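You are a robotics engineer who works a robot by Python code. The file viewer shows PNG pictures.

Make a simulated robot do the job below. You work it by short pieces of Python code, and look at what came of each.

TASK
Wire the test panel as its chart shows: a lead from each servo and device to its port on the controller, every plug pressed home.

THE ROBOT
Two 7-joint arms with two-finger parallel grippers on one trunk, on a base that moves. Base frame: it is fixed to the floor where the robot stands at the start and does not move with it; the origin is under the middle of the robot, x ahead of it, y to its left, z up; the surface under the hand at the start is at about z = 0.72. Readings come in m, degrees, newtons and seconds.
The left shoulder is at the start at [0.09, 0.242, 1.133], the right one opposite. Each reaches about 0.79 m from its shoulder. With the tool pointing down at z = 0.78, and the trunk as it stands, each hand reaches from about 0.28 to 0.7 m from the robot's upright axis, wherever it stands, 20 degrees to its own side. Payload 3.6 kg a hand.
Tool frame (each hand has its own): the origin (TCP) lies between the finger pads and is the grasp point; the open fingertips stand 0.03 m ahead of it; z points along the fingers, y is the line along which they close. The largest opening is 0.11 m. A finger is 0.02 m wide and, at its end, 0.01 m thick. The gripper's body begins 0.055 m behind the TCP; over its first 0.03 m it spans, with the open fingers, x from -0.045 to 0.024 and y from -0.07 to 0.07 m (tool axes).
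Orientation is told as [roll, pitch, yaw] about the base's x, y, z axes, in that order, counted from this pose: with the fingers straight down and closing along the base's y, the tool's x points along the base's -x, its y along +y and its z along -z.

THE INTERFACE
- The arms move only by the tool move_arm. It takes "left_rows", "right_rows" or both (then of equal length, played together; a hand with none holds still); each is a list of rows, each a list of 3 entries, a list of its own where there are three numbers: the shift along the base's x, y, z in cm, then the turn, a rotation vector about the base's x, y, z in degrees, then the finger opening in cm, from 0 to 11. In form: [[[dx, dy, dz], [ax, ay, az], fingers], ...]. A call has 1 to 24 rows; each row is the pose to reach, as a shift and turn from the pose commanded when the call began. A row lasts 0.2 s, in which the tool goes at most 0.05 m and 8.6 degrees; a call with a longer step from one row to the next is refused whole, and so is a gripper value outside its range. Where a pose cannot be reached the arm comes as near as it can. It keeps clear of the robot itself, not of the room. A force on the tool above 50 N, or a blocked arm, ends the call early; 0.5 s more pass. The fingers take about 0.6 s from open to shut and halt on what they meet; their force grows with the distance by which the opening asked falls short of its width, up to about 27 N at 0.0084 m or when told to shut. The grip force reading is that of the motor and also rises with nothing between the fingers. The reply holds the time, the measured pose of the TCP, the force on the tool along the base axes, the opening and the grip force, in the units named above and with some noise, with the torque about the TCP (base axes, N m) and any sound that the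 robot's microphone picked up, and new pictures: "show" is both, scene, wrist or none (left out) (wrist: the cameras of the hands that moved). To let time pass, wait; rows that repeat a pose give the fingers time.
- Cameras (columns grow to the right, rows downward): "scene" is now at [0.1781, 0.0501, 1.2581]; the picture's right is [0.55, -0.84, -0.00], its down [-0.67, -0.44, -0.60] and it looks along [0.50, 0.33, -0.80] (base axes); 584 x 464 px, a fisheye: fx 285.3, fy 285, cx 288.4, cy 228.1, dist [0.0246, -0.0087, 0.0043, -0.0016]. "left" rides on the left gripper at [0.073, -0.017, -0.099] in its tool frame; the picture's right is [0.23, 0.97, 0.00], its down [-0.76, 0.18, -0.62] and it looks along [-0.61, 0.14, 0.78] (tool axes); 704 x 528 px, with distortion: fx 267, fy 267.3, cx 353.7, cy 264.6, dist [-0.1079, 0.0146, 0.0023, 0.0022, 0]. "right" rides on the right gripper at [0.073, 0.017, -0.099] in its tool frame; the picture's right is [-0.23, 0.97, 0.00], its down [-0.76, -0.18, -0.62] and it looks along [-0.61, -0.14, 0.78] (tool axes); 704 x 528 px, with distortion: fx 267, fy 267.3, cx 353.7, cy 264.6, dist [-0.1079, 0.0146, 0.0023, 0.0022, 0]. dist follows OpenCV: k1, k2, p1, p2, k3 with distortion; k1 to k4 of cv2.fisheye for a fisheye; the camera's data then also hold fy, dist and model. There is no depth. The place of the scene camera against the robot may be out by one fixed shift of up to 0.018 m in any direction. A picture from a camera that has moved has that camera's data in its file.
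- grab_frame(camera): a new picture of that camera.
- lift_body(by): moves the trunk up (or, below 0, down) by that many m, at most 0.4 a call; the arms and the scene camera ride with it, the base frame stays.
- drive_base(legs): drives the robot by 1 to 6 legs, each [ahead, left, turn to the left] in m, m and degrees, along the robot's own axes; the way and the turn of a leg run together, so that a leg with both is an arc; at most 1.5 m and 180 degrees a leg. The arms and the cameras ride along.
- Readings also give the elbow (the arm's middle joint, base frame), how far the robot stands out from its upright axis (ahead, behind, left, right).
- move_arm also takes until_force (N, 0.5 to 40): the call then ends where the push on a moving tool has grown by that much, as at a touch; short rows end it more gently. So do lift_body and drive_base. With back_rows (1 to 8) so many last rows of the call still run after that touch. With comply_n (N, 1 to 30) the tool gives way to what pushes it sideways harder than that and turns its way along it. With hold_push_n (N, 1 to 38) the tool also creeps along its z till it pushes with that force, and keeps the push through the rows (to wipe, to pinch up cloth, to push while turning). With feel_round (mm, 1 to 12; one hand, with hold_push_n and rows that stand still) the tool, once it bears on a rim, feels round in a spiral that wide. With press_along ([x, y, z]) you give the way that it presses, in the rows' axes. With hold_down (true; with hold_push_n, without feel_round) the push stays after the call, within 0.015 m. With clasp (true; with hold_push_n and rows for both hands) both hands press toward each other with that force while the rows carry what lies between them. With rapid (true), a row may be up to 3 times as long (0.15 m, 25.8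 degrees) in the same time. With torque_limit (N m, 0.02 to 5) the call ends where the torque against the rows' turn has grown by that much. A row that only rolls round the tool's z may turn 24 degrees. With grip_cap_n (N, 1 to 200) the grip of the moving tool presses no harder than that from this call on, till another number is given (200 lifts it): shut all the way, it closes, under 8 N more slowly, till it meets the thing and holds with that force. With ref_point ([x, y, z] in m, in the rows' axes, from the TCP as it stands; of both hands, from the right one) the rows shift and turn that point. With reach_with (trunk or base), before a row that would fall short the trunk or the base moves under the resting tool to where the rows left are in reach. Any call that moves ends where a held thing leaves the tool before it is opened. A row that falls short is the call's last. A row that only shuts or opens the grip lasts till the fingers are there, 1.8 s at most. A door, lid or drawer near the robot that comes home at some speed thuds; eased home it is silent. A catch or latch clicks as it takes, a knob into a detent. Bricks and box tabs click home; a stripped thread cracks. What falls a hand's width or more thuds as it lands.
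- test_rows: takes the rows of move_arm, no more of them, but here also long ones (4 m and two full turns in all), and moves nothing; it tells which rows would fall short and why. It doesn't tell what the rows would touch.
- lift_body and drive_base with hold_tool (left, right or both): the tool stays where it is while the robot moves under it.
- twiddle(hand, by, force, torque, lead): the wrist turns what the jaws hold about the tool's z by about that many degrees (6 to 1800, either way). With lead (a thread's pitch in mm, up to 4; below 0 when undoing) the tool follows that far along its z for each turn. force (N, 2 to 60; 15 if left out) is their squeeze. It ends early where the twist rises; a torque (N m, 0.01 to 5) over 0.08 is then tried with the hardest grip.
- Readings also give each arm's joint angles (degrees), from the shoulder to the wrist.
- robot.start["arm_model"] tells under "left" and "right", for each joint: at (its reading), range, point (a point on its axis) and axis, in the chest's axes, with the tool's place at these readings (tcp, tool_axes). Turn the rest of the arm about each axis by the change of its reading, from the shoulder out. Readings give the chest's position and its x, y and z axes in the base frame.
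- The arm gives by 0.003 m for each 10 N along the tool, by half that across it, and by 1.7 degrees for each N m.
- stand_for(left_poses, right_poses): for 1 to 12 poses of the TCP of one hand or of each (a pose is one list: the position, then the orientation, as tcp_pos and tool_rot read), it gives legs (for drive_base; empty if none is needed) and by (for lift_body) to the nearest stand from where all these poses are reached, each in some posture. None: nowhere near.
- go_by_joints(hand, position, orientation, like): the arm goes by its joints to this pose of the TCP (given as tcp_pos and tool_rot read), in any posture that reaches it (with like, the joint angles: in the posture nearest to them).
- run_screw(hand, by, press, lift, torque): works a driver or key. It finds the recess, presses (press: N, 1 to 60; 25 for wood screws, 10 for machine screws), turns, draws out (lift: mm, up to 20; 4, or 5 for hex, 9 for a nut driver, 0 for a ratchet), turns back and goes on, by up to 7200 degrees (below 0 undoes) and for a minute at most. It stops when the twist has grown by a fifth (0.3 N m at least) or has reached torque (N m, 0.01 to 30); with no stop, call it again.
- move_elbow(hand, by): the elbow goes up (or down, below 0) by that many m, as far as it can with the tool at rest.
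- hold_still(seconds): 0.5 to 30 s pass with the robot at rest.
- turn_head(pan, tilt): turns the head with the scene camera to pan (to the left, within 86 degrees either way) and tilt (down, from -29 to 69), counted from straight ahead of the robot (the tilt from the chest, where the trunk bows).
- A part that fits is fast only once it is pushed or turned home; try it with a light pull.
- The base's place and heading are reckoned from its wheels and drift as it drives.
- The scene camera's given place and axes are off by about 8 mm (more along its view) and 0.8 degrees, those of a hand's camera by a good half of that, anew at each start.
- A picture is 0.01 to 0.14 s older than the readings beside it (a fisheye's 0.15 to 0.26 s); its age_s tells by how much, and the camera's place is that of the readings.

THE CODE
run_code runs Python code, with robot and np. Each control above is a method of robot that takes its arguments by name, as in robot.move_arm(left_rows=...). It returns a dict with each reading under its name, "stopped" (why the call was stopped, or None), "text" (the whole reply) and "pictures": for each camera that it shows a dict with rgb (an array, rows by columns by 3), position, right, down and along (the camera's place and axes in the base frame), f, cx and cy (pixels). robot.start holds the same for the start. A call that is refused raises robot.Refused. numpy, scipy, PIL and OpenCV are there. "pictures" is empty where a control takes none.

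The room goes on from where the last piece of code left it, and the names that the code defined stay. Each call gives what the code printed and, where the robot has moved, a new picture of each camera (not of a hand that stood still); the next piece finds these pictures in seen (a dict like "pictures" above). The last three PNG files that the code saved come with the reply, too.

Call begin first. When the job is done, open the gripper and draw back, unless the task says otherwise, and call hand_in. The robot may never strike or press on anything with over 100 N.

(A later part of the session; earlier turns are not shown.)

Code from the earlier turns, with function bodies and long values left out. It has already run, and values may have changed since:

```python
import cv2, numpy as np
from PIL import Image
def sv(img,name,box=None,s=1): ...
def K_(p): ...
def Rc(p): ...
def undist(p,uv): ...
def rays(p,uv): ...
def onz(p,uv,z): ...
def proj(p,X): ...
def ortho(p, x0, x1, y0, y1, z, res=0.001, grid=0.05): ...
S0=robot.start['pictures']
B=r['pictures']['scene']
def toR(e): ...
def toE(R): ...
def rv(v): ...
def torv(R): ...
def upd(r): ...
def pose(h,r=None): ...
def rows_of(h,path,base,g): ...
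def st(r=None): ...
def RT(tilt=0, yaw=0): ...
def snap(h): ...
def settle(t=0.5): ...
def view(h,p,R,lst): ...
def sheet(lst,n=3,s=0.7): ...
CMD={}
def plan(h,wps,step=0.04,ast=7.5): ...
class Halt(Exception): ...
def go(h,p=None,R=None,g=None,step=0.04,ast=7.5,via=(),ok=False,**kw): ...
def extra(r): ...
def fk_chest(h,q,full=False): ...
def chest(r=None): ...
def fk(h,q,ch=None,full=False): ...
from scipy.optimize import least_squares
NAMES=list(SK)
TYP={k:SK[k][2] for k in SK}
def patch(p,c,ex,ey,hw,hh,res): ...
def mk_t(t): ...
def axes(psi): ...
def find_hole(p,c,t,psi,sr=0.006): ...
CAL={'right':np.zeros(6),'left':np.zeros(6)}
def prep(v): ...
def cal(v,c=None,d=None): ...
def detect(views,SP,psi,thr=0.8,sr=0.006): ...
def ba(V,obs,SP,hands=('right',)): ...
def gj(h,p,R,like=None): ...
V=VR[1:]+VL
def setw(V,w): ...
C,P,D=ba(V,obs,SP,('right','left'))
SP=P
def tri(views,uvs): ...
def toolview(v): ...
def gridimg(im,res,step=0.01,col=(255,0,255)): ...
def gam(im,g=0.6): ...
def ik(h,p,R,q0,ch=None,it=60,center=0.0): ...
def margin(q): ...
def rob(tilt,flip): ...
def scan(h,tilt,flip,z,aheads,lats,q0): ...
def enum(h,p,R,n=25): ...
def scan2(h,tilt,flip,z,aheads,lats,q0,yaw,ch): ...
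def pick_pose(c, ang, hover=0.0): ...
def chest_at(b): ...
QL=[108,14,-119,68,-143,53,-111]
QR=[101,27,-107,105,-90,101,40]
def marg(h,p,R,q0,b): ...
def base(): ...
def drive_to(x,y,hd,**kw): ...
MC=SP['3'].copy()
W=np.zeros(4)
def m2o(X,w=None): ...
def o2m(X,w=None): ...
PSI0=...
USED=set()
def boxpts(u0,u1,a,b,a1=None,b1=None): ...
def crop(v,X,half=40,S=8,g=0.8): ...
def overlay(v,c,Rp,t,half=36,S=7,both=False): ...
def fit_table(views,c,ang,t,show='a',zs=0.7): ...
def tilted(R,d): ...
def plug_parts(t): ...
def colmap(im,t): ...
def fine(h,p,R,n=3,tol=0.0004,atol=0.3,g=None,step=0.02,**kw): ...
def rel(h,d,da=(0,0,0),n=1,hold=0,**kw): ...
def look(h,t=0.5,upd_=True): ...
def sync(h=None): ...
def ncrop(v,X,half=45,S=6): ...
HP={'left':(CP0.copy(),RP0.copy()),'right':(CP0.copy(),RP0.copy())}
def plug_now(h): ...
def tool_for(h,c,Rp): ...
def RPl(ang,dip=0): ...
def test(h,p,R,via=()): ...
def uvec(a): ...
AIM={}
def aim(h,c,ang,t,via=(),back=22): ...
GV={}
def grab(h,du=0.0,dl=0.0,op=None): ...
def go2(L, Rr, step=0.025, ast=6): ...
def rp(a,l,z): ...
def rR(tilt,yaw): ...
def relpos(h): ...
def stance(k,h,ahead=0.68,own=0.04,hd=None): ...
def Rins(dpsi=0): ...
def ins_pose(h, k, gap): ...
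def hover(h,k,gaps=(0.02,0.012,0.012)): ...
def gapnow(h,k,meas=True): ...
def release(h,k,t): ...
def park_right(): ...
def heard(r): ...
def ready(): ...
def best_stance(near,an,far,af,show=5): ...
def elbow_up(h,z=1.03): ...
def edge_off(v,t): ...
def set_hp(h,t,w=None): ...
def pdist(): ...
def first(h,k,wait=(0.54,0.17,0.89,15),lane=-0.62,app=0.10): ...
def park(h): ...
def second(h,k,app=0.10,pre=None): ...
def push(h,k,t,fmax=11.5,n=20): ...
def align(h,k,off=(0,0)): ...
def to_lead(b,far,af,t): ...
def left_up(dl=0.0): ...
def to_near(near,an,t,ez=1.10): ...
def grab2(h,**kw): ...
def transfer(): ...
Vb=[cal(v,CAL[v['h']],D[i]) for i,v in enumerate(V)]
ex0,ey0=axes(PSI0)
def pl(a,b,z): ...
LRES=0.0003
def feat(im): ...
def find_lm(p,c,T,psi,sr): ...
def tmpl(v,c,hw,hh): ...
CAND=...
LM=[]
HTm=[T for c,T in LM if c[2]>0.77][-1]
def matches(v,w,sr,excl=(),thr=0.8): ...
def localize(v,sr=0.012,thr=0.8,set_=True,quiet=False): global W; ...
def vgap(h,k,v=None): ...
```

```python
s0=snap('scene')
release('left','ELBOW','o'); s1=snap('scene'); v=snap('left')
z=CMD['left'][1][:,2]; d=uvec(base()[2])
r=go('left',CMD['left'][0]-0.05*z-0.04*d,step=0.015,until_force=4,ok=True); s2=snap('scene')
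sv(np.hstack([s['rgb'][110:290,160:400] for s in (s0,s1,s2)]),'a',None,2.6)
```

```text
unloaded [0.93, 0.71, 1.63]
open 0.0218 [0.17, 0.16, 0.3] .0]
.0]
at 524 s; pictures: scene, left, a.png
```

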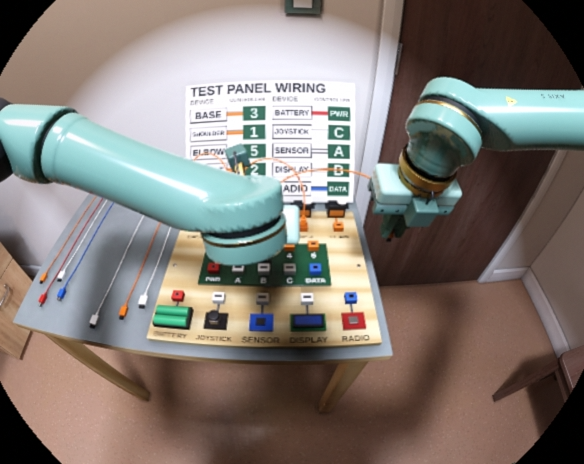

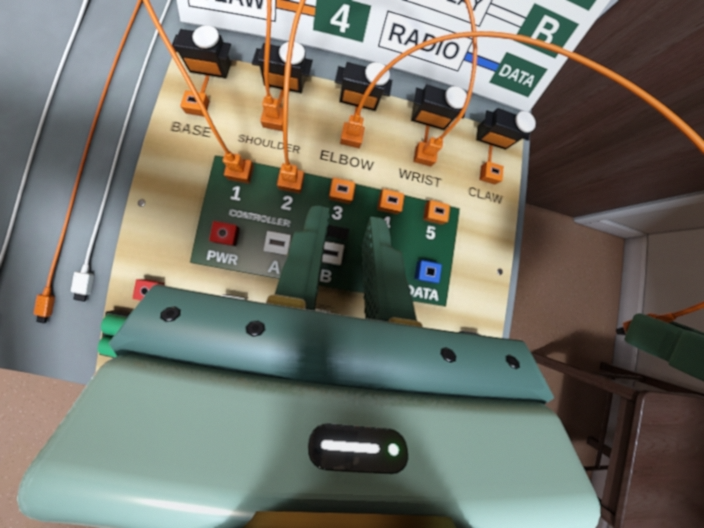

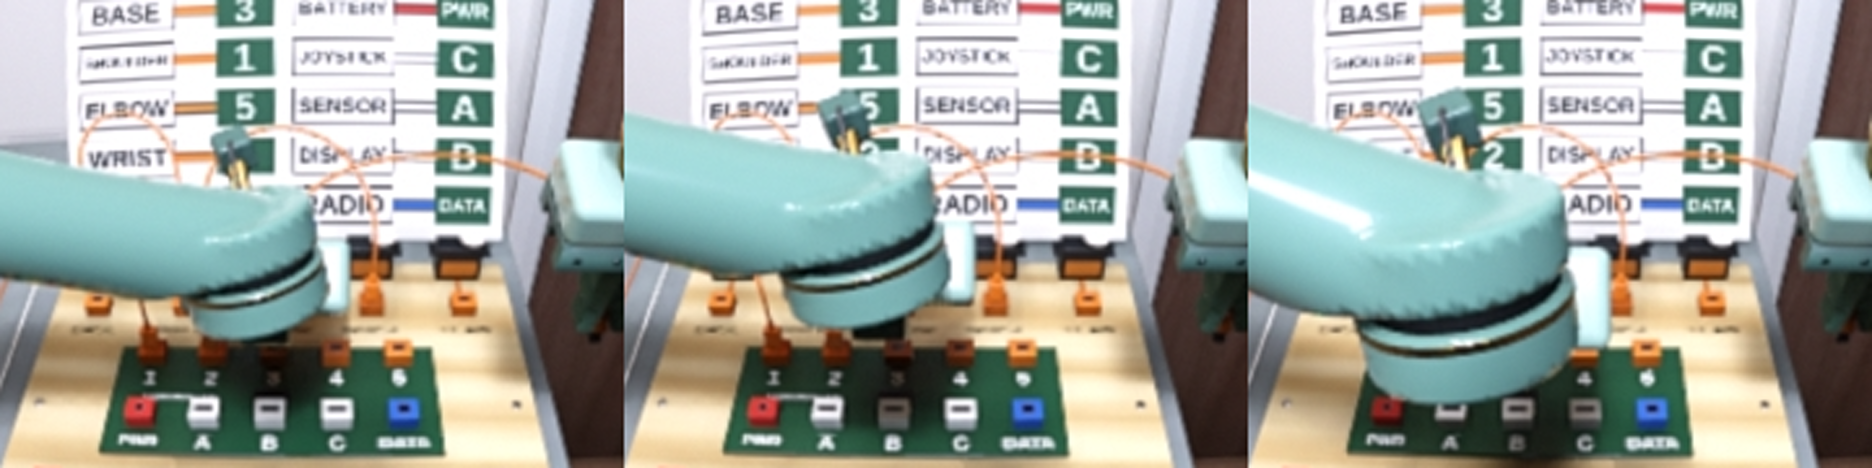

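```python
def park(h,ret=True):
    z=CMD[h][1][:,2]; s=1 if h=='left' else -1; d=uvec(base()[2])
    if ret:
        r=go(h,CMD[h][0]-0.05*z-0.04*d,step=0.015,until_force=4,ok=True)
        if r['stopped']: raise Halt('snag?')
    go(h,rp(0.47,s*0.27,0.97),rR(5,180),via=[(rp(0.50,relpos(h)[1]+s*0.03,0.95),rR(20,180))])
park('left',False)
second('right','5'); align('right','5'); ok=push('right','5','o')
```

```text
drive [0.9131, -0.5149, 85.2] 
loc [-9.9 -0.6 -0.4  0.8] [ 0.08 -0.02] n 36 med 0.10 max 0.8
loc [-8.8 -0.6 -1.3  0.7] [0.05 0.1 ] n 34 med 0.08 max 0.7
loc [-10.   -1.6   0.6   0.8] [ 0.02 -0.01] n 22 med 0.10 max 1.3
[122.8, 8.6, -127.0, 90.4, -141.0, 63.4, 85.4] [0.14, -0.03, 0.13]
loc [-9.7 -0.5 -0.6  0.8] [-0.05  0.02] n 20 med 0.10 max 0.8
vgap [-0.4  0.1 10.8] 20
vgap [-0.4  0.2 10.8] 20
vgap [-0.4  0.1 10.8] 20
vgap [-0.4  0.1 10.8] 20
STOPPED: stopped in row 6 (right hand): the force on the tool changed by as much as was asked; the commanded pose now lies on the row's line, as far along as the tool got
touch [ 0.3  -1.15 -0.6 ] [-0.2  0.1  8.6] []
2.4N@7.9 3.8N@7.4 4.8N@6.6 5.3N@6.2 6.5N@5.4 4.5N@3.1* 4.7N@3.0 4.9N@1.9 6.8N@1.8 10.3N@1.7 13.1N@1.7
ok True ['heard: snap'] [ 1.52 -3.27 13.08] [-0.  -0.4  1.7]
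at 553 s; pictures: scene, right, left, a.png
```

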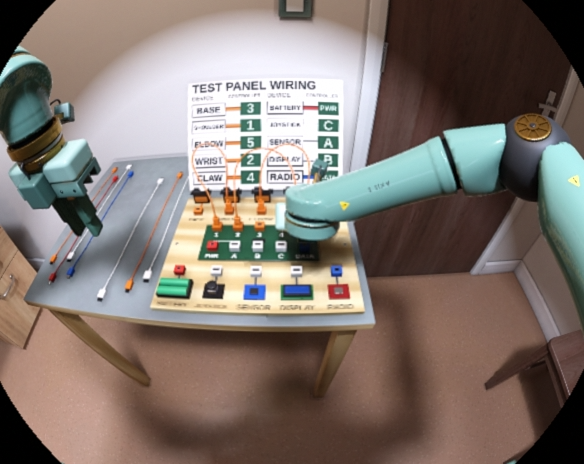

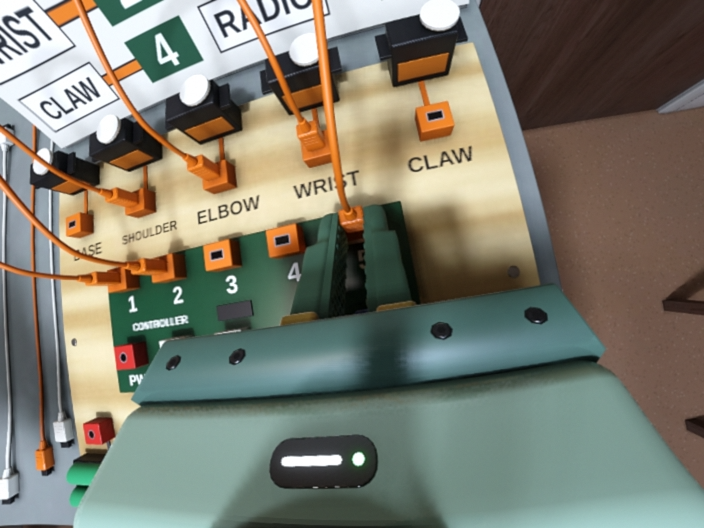

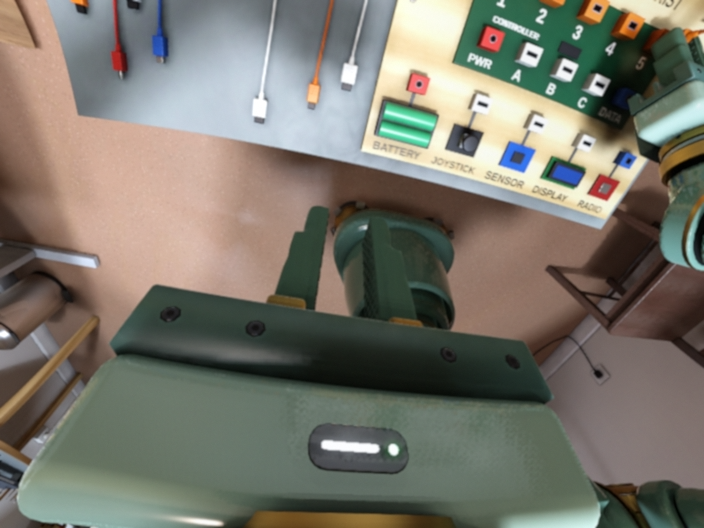

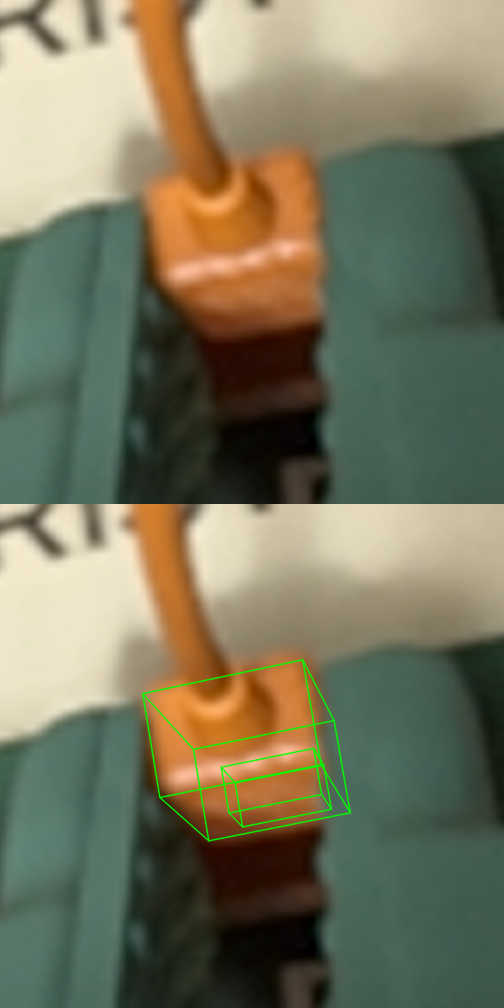

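```python
release('right','5','o'); park('right'); s=snap('scene'); sv(s,'b',(130,60,410,340),4)
ready()
def best_stance(near,an,far,af,show=6,hds=(93,101,109,117)):
    N=pick_pose(near,an); Fp=pick_pose(far,af); out=[]
    for hd in hds:
        for ah in (0.36,0.39,0.42):
            for la in (-0.04,0.0,0.04,0.08):
                b=N[0]-rv([0,0,hd])@[ah,la,0]; b=(b[0],b[1],hd)
                edge=(-0.005-0.075*(b[0]-0.335))-b[1]; lg=np.hypot(b[0]-0.36,b[1]-0.04)
                if lg<0.345 or edge<0.19: continue
                m1=marg('left',*Fp,QL,b)[0]
                if m1<5: continue
                m2=marg('right',*N,QR,b)[0]; out.append((min(m1,m2-5),round(m1),round(m2),np.round(b,3),round(edge,2),round(lg,3)))
    out.sort(key=lambda o:-o[0])
    for o in out[:show]: print(o[1:])
    return out[0][3]
best_stance((0.381,0.127),-95,(0.423,0.525),84)
```

```text
unloaded [-1.15, 1.25, 1.41]
open 0.0222 [-0.46, 0.62, 0.4] 0.0]
0.0]
(19, 27, array([  0.595,  -0.224, 109.   ]), np.float64(0.2), np.float64(0.354))
at 571 s; pictures: scene, right, left, b.png
```

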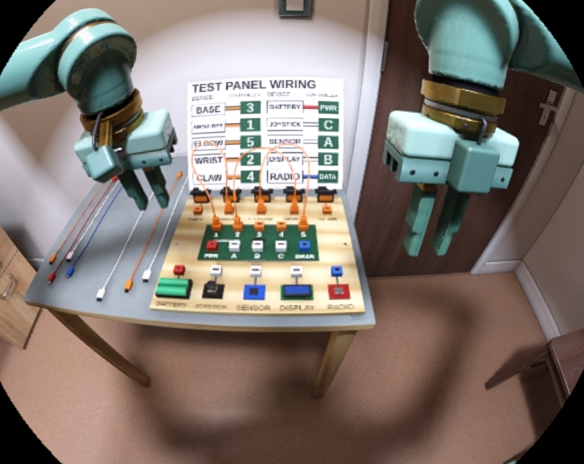

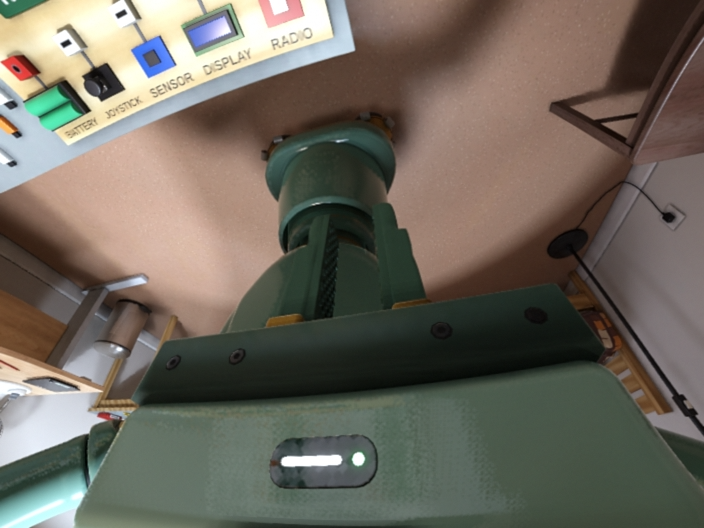

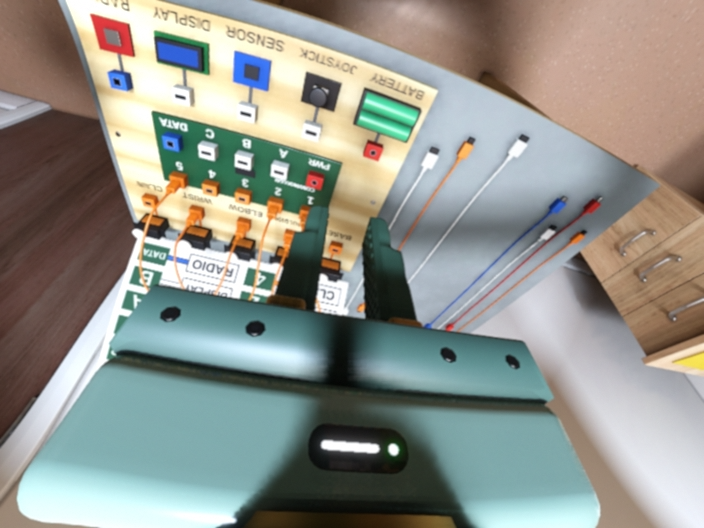

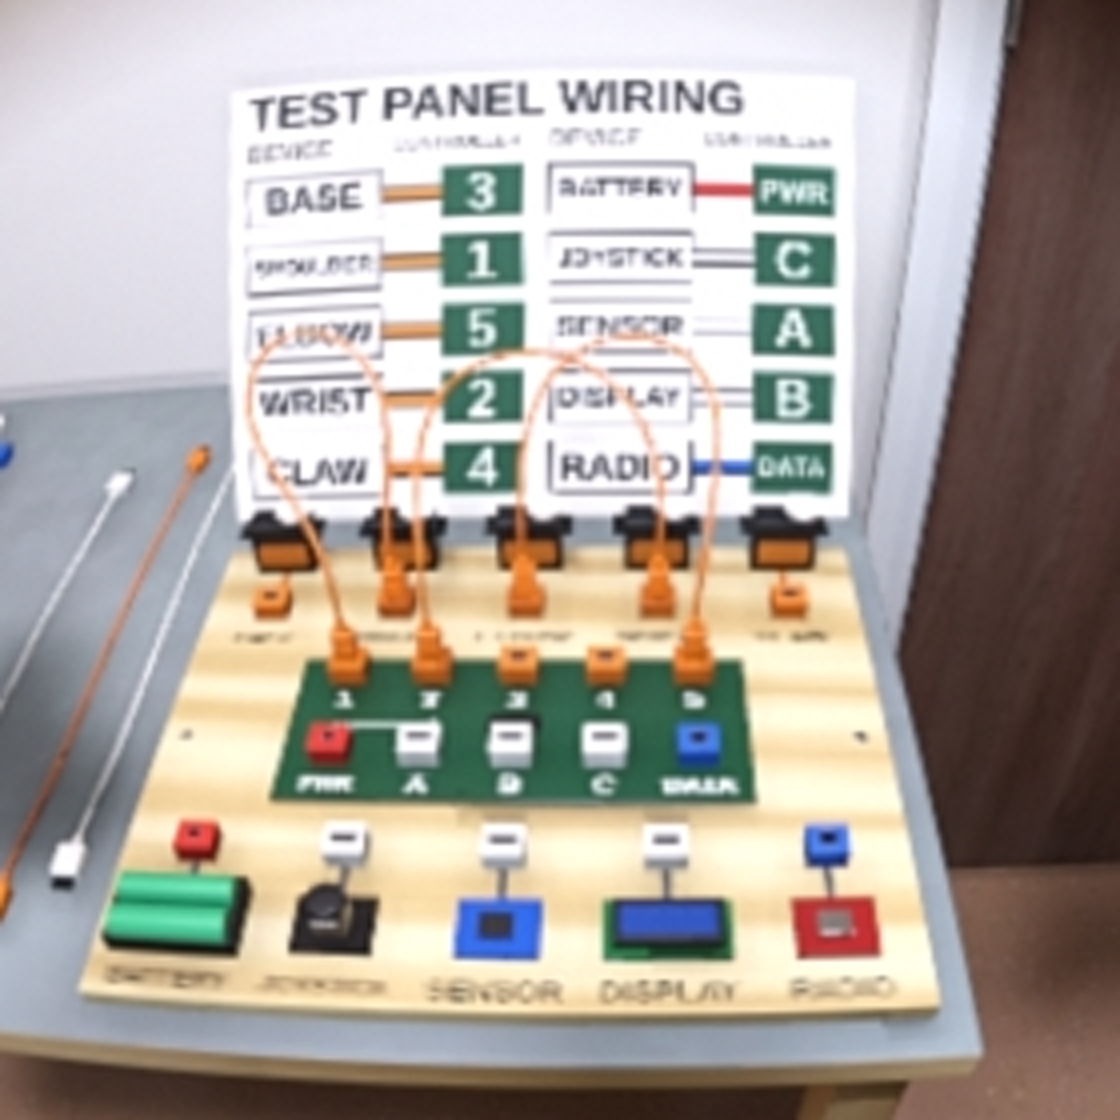

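```python
v=look('right'); vl=look('left'); b=base(); print(b)
sv(np.hstack([ortho(v,b[0]-0.4,b[0]+0.4,b[1]-0.3,b[1]+0.5,z,0.0012,0.1) for z in (0.06,0.2)]),'a')
sv(np.hstack([ortho(x,0.1,0.9,-0.4,0.4,0.0,0.0012,0.1) for x in (vl,B,S0['scene'])]),'b')
```

```text
[ 0.9131 -0.5147 85.2   ]
at 572 s; pictures: scene, a.png
```

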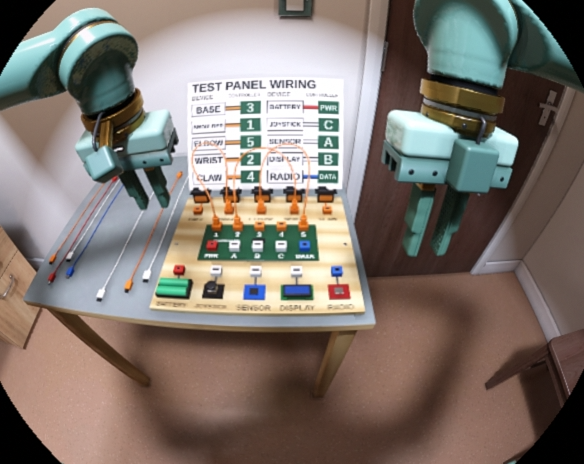

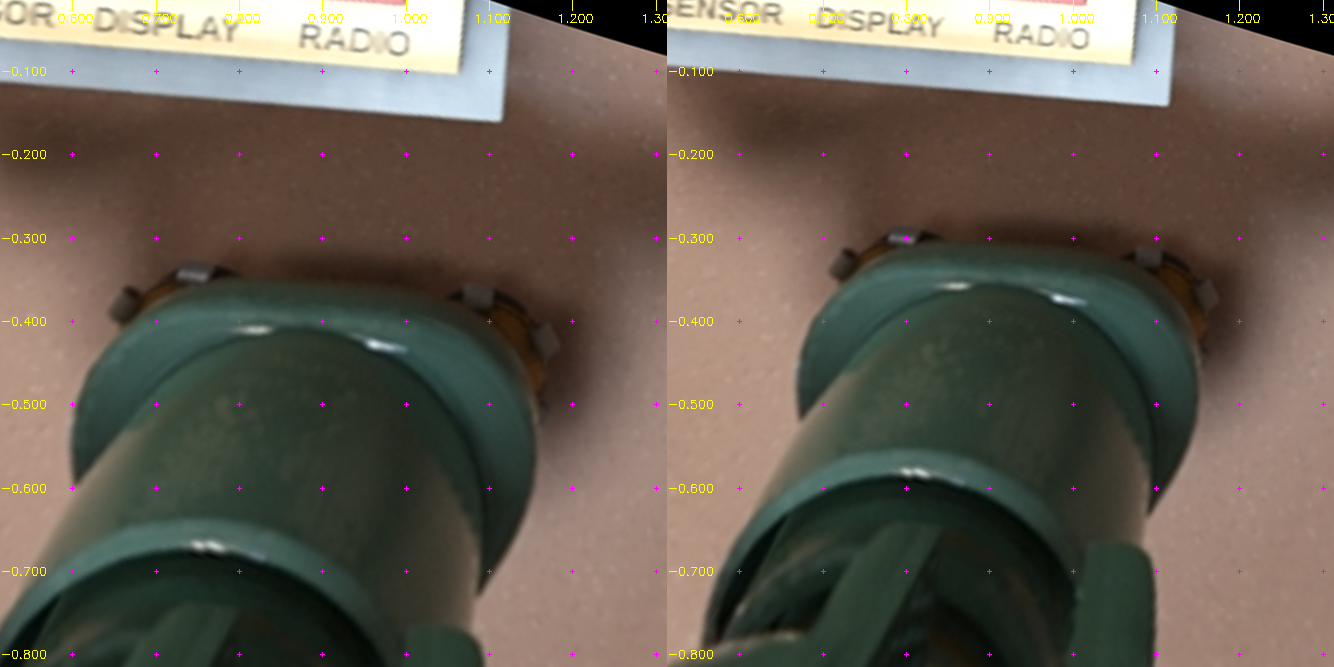

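```python
s=seen['scene']; lg=o2m(onz(s,(146,385),0.0)); print(lg, o2m(onz(s,(318,396),0.0)), np.hypot(lg[0]-0.595,lg[1]+0.228))
if np.hypot(lg[0]-0.595,lg[1]+0.228)>0.325:
    to_lead((0.595,-0.228,109),(0.423,0.525),84,'o'); st()
```

```text
[0.3605 0.0251 0.0006] [ 1.0769 -0.0369  0.0006] 0.3450226081396316
drive [0.59, -0.5148, 110.5] 
drive [0.5908, -0.2335, 109.9] 
loc [-8.2 -1.9 -1.   0.3] [-0.02  0.12] n 31 med 0.11 max 0.6
plug [0.4105 0.5222 0.7241] ang 83.8 score 0.893
Traceback (most recent call last):
  File "code66", line 4, in <module>
    to_lead((0.595,-0.228,109),(0.423,0.525),84,'o'); st()
    ~~~~~~~^^^^^^^^^^^^^^^^^^^^^^^^^^^^^^^^^^^^^^^^^
  File "code56", line 7, in to_lead
    return aim('left',f,af+W[3],t,via=[(rp(0.64,0.10,0.90),None)],back=18)
  File "code32", line 10, in aim
    go(h,p-u*0.015,R1); v2=look(h)
    ~~^^^^^^^^^^^^^^^^
  File "code9", line 18, in go
    raise Halt(msg)
Halt: SHORT left [ 0.484  -1.4643 11.5353] 0.2 left hand out of reach, approached as far as the arm can: row 1 (row 1: joint 7 at its end (1 is at the shoulder); short by 0.011 m and 1.0 degrees) | left joints allow a turn about the tool's z of: [0.0, -340.0]
at 587 s; pictures: scene, right, left
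```

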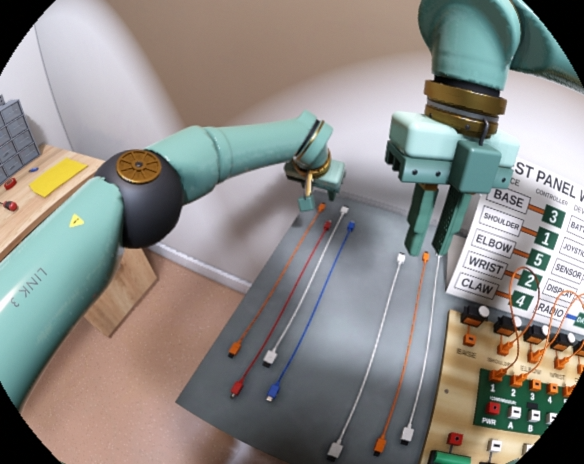

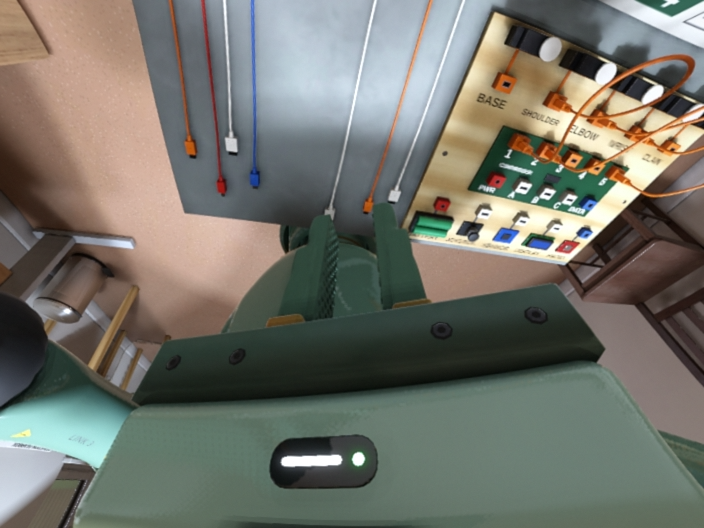

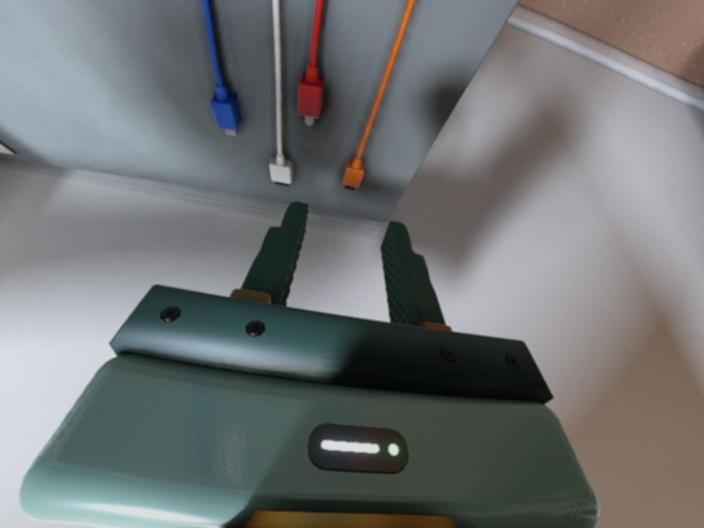

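```python
aim('left',(0.4105,0.5222),83.8,'o',back=10); sv(np.array(Image.open('a.png')),'c')
grab2('left',du=0.0005)
def left_up(dl=0.0,dyaw=-5,dip=20,bk=0.008):
    X,a,t,_=AIM['left']; u=uvec(a)
    p,R=tool_for('left',X*[1,1,0]-bk*u+dl*np.cross([0,0,1],u)+[0,0,0.76],RPl(a+dyaw,dip))
    tx=test('left',p,R)
    if 'every row' not in tx: raise Halt(tx)
    go('left',p,R,step=0.01,ast=4)
left_up(0.01,6,18,0.018); st()
```

```text
plug [0.4096 0.525  0.7241] ang 83.7 score 0.889
plug [0.4098 0.5249 0.7242] ang 83.7 score 0.853
[105.5, -9.9, -124.5, 43.3, -114.0, 29.5, -133.9]
STOPPED: stopped in row 7 (left hand): the force on the tool changed by as much as was asked; the commanded pose now lies on the row's line, as far along as the tool got
touch dz 0.6 mm [0.02, 0.32, -0.03]
gap 0.0118 27.2 [0.6, 0.0, -0.9]
hp left [np.float64(0.0), np.float64(-1.2)] -0.5499999999999999
left [0.4009, 0.4957, 0.7884] [-0.1, -31.8, 89.1] F [-0.1, 0.7, 0.2] gap 0.0117 27.4 q [103.4, -18.7, -115.3, 19.9, -95.3, 55.9, -172.9] el [0.3368, 0.1147, 0.9982]
right [0.5831, 0.2088, 1.0006] [-0.2, -9.7, -70.5] F [0.2, -0.5, -1.3] gap 0.0222 0.1 q [145.2, 38.1, -103.7, 116.0, -85.4, 109.2, 38.3] el [0.8612, 0.2282, 1.1877]
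t 601.2 base [0.5908, -0.2336, 109.9] chest [0.5517, -0.1284, 1.0407]
at 601 s; pictures: scene, left, c.png, a.png, b.png
```

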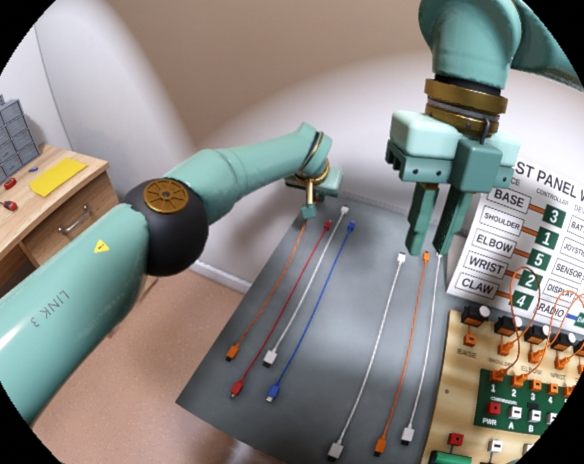

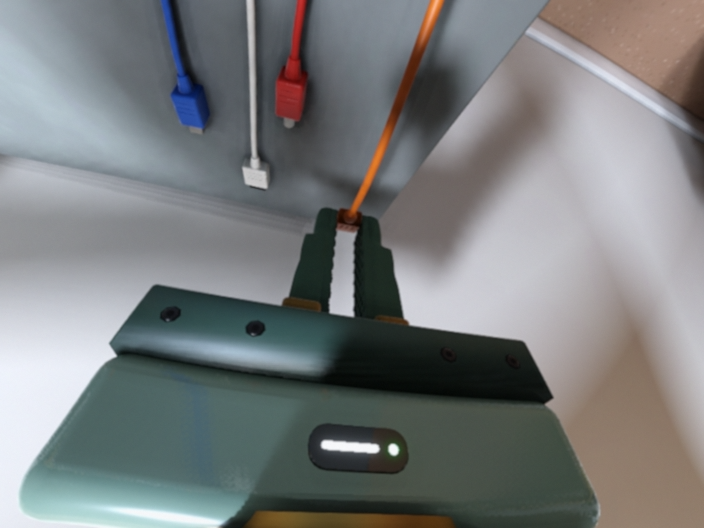

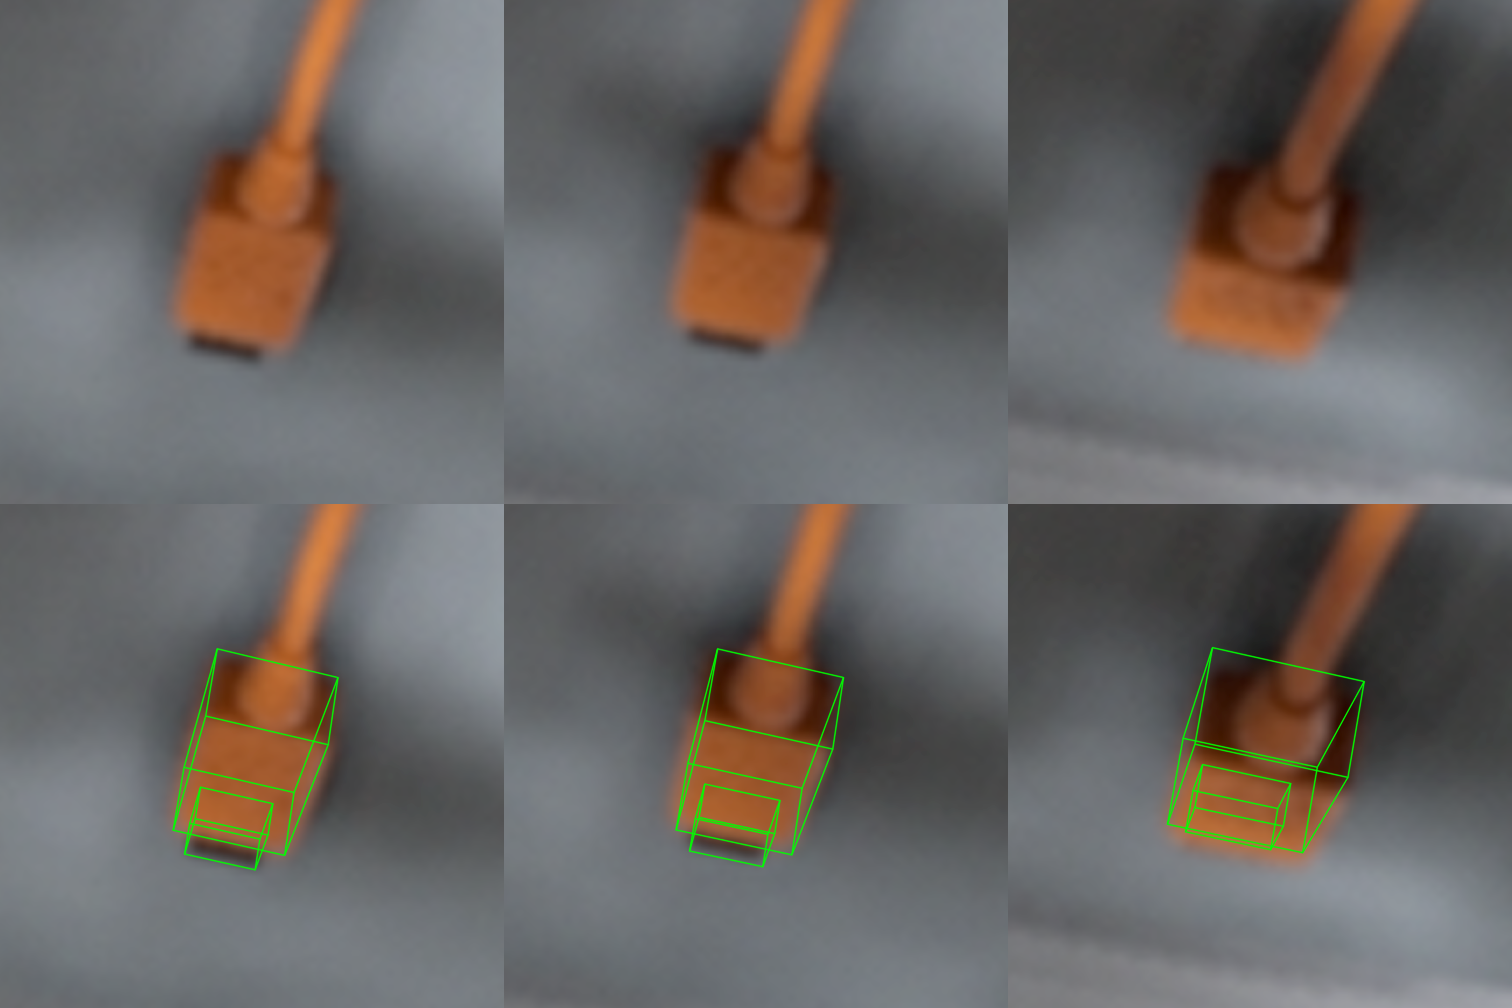

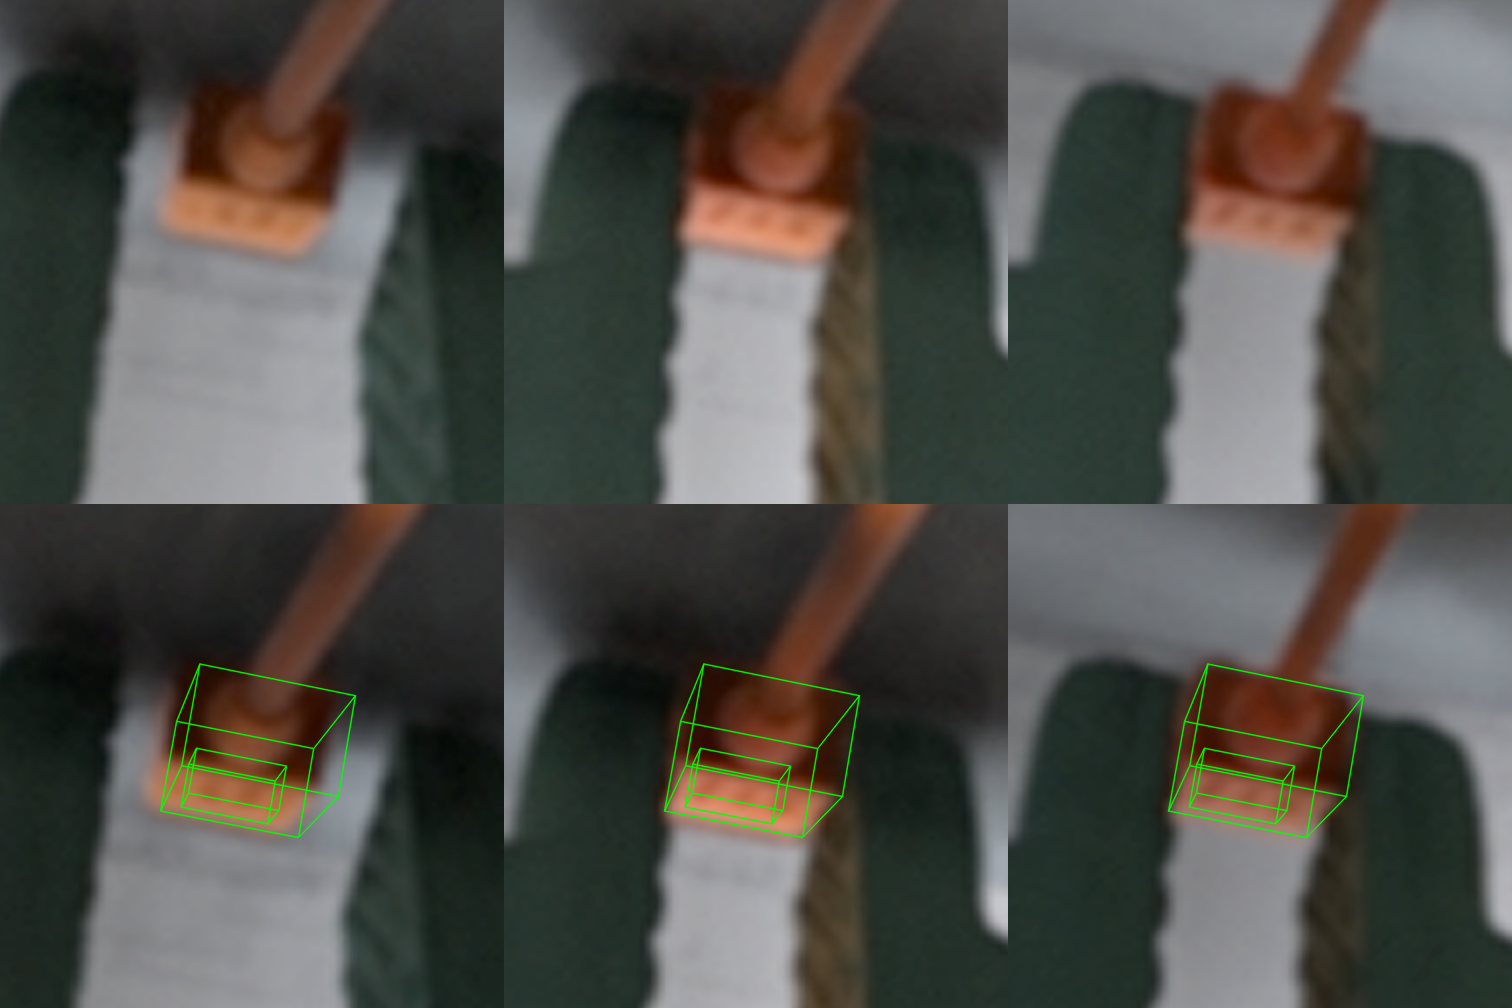

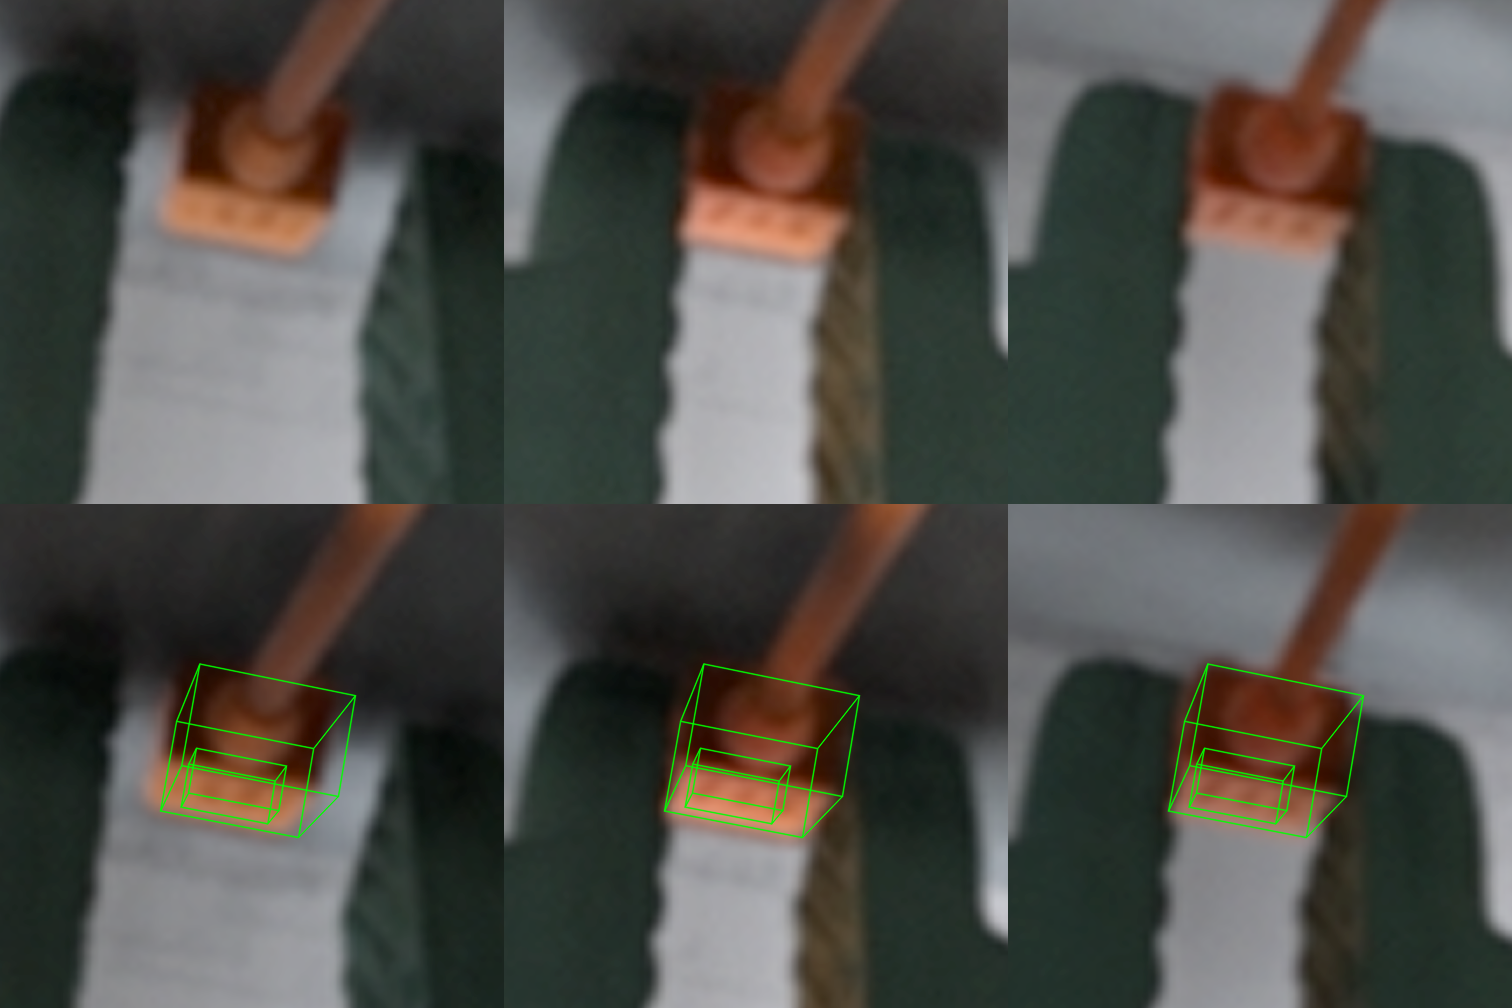

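```python
set_hp('left','o',0.0)
def grab2(h,w=None,**kw):
    grab(h,**kw); t=AIM[h][2]; e=edge_off(GV[h][1],t)+edge_off(GV[h][2],t); print(np.array(e))
    set_hp(h,t,np.median(e) if w is None else w); os.replace('a.png','b.png'); sv(np.array(Image.open('b.png')),'b')
import os
to_near((0.379,0.115),-95,'o')
```

```text
hp left [np.float64(0.0), np.float64(-1.2)] 0.0
Traceback (most recent call last):
  File "code68", line 7, in <module>
    to_near((0.379,0.115),-95,'o')
    ~~~~~~~^^^^^^^^^^^^^^^^^^^^^^^
  File "code57", line 8, in to_near
    go('right',p,R,via=[(np.r_[p[:2]*0.8+CMD['right'][0][:2]*0.2,0.96],None)]); elbow_up('right',ez)
    ~~^^^^^^^^^^^^^^^^^^^^^^^^^^^^^^^^^^^^^^^^^^^^^^^^^^^^^^^^^^^^^^^^^^^^^^^^
  File "code9", line 18, in go
    raise Halt(msg)
Halt: SHORT right [ 78.6039  30.0696 100.7353] 29.1 right hand out of reach, approached as far as the arm can: row 5 (row 5: the arm would meet the other arm; short by 0.041 m and 0.0 degrees) | right joints allow a turn about the tool's z of: [0.0, 0.0]
at 603 s; pictures: scene, right
```

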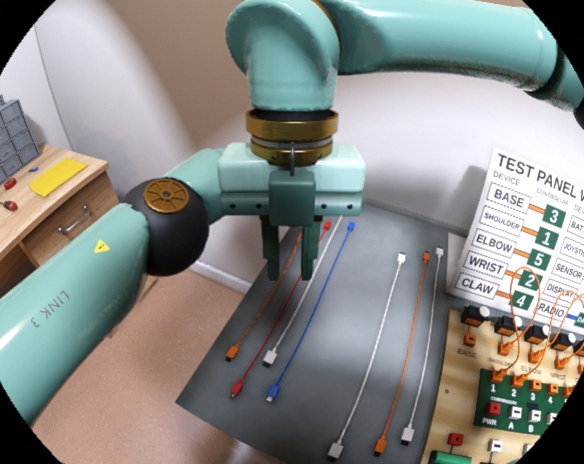

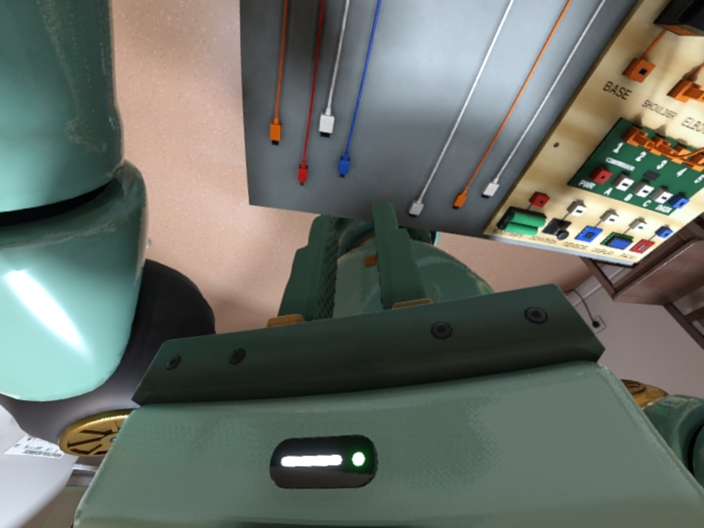

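```python
go('right',rp(0.42,-0.12,0.99),rR(-10,180))
def skel(h,q,ch):
    p,T,pts,ax=fk(h,q,ch,True); L=np.linspace(0,1,10)[:,None]
    s=[pts[1]+(pts[3]-pts[1])*L,pts[3]+(pts[5]-pts[3])*L,pts[5]+(p-pts[5])*L,p+np.array([[0,-.05,-.07],[0,.05,-.07],[0.06,0,-0.11]])@T.T]
    return np.vstack(s)
def evalst(b,Lp,Rps):
    ch=chest_at(b); ql,e,el=ik('left',*Lp,QL,ch,it=30,center=30)
    if e>0.002: return None
    out=[round(margin(ql)),int(ql[3])]; A=skel('left',ql,ch); dm=9; m=99
    for Rp_ in Rps:
        qr,e,er=ik('right',*Rp_,QR,ch,it=30,center=30)
        if e>0.002: return None
        m=min(m,margin(qr)); dm=min(dm,np.linalg.norm(A[:,None]-skel('right',qr,ch)[None],axis=2).min())
    return out+[round(m),round(dm,3)]
def rposes(c,an):
    p,R=pick_pose(c,an,0.065); R1=rv(np.cross(uvec(an),[0,0,1])*-22)@R
    return [(p-uvec(an)*0.015,R1),pick_pose(c,an)]
print('ref',evalst((0.6756,-0.3026,93.8),tool_for('left',[0.63,0.468,0.76],RPl(79,20)),rposes((0.606,0.074),-94)))
for sh in (0.0,0.04):
  for b in [(0.59,-0.233,110),(0.52,-0.27,100),(0.47,-0.30,93),(0.43,-0.315,88),(0.50,-0.285,97)]:
    Lp=tool_for('left',[0.399-sh*0.1,0.508-sh,0.76],RPl(84,16))
    print(sh,b,round(np.hypot(b[0]-0.353,b[1]-0.022),3),evalst(b,Lp,rposes((0.370-sh*0.1,0.112-sh),-95)))
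```

```text
ref [8, 36, 27, np.float64(0.095)]
0.0 (0.59, -0.233, 110) 0.348 [0, 32, 27, np.float64(0.043)]
0.0 (0.52, -0.27, 100) 0.336 [6, 31, 23, np.float64(0.058)]
0.0 (0.47, -0.3, 93) 0.343 [2, 19, 17, np.float64(0.052)]
0.0 (0.43, -0.315, 88) 0.346 [-1, 11, 13, np.float64(0.049)]
0.0 (0.5, -0.285, 97) 0.34 [4, 25, 20, np.float64(0.054)]
0.04 (0.59, -0.233, 110) 0.348 [19, 58, 26, np.float64(0.079)]
0.04 (0.52, -0.27, 100) 0.336 [25, 57, 24, np.float64(0.094)]
0.04 (0.47, -0.3, 93) 0.343 [26, 53, 20, np.float64(0.098)]
0.04 (0.43, -0.315, 88) 0.346 [27, 51, 18, np.float64(0.102)]
0.04 (0.5, -0.285, 97) 0.34 [25, 55, 22, np.float64(0.095)]
at 604 s; pictures: scene, right
```

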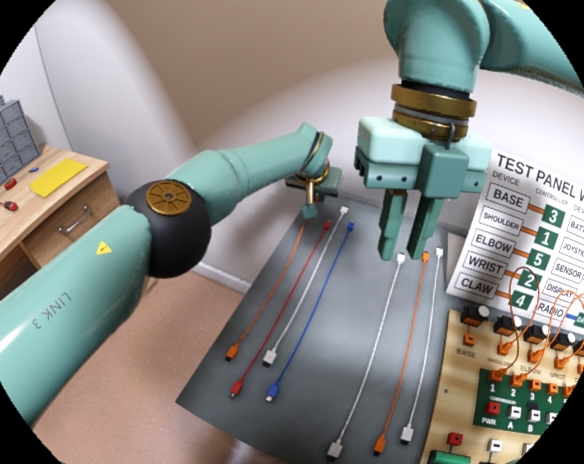

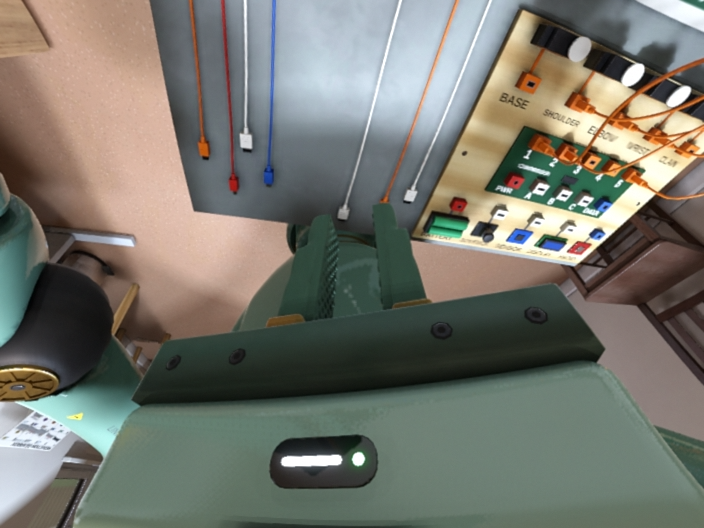

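```python
go('left',*tool_for('left',[0.401,0.500,0.742],RPl(85,4)),step=0.01,ast=4)
go('left',*tool_for('left',[0.397,0.452,0.742],RPl(85,4)),step=0.01,ast=4)
go('left',*tool_for('left',[0.397,0.452,0.76],RPl(82,18)),step=0.01,ast=4)
drive_to(0.50,-0.30,96,hold_tool='left'); st()
v=look('right'); localize(v)
sv(ortho(v,0.30,0.56,-0.02,0.22,0.726,0.0003,0.02),'a'); print(plug_now('left')[0])
```

```text
drive [0.5364, -0.2737, 110.0] cut short: leg 1
left [0.3952, 0.4402, 0.7871] [0.0, -31.9, 81.7] F [0.5, -0.2, 0.3] gap 0.0117 26.7 q [106.9, -17.5, -118.7, 32.5, -93.5, 52.1, -167.9] el [0.2754, 0.0802, 1.0157]
right [0.5032, 0.163, 0.9931] [0.2, -10.2, -69.8] F [0.6, 0.2, -0.7] gap 0.0222 0.1 q [143.0, 33.5, -102.6, 114.0, -84.8, 107.1, 41.3] el [0.7787, 0.1959, 1.1863]
t 610.7 base [0.5364, -0.2736, 110.0] chest [0.4976, -0.168, 1.0412]
loc [-9.5 -2.1 -0.3  0.4] [-0.07  0.14] n 28 med 0.10 max 0.8
[0.3974 0.4527 0.7594]
at 611 s; pictures: scene, right, left, a.png
```

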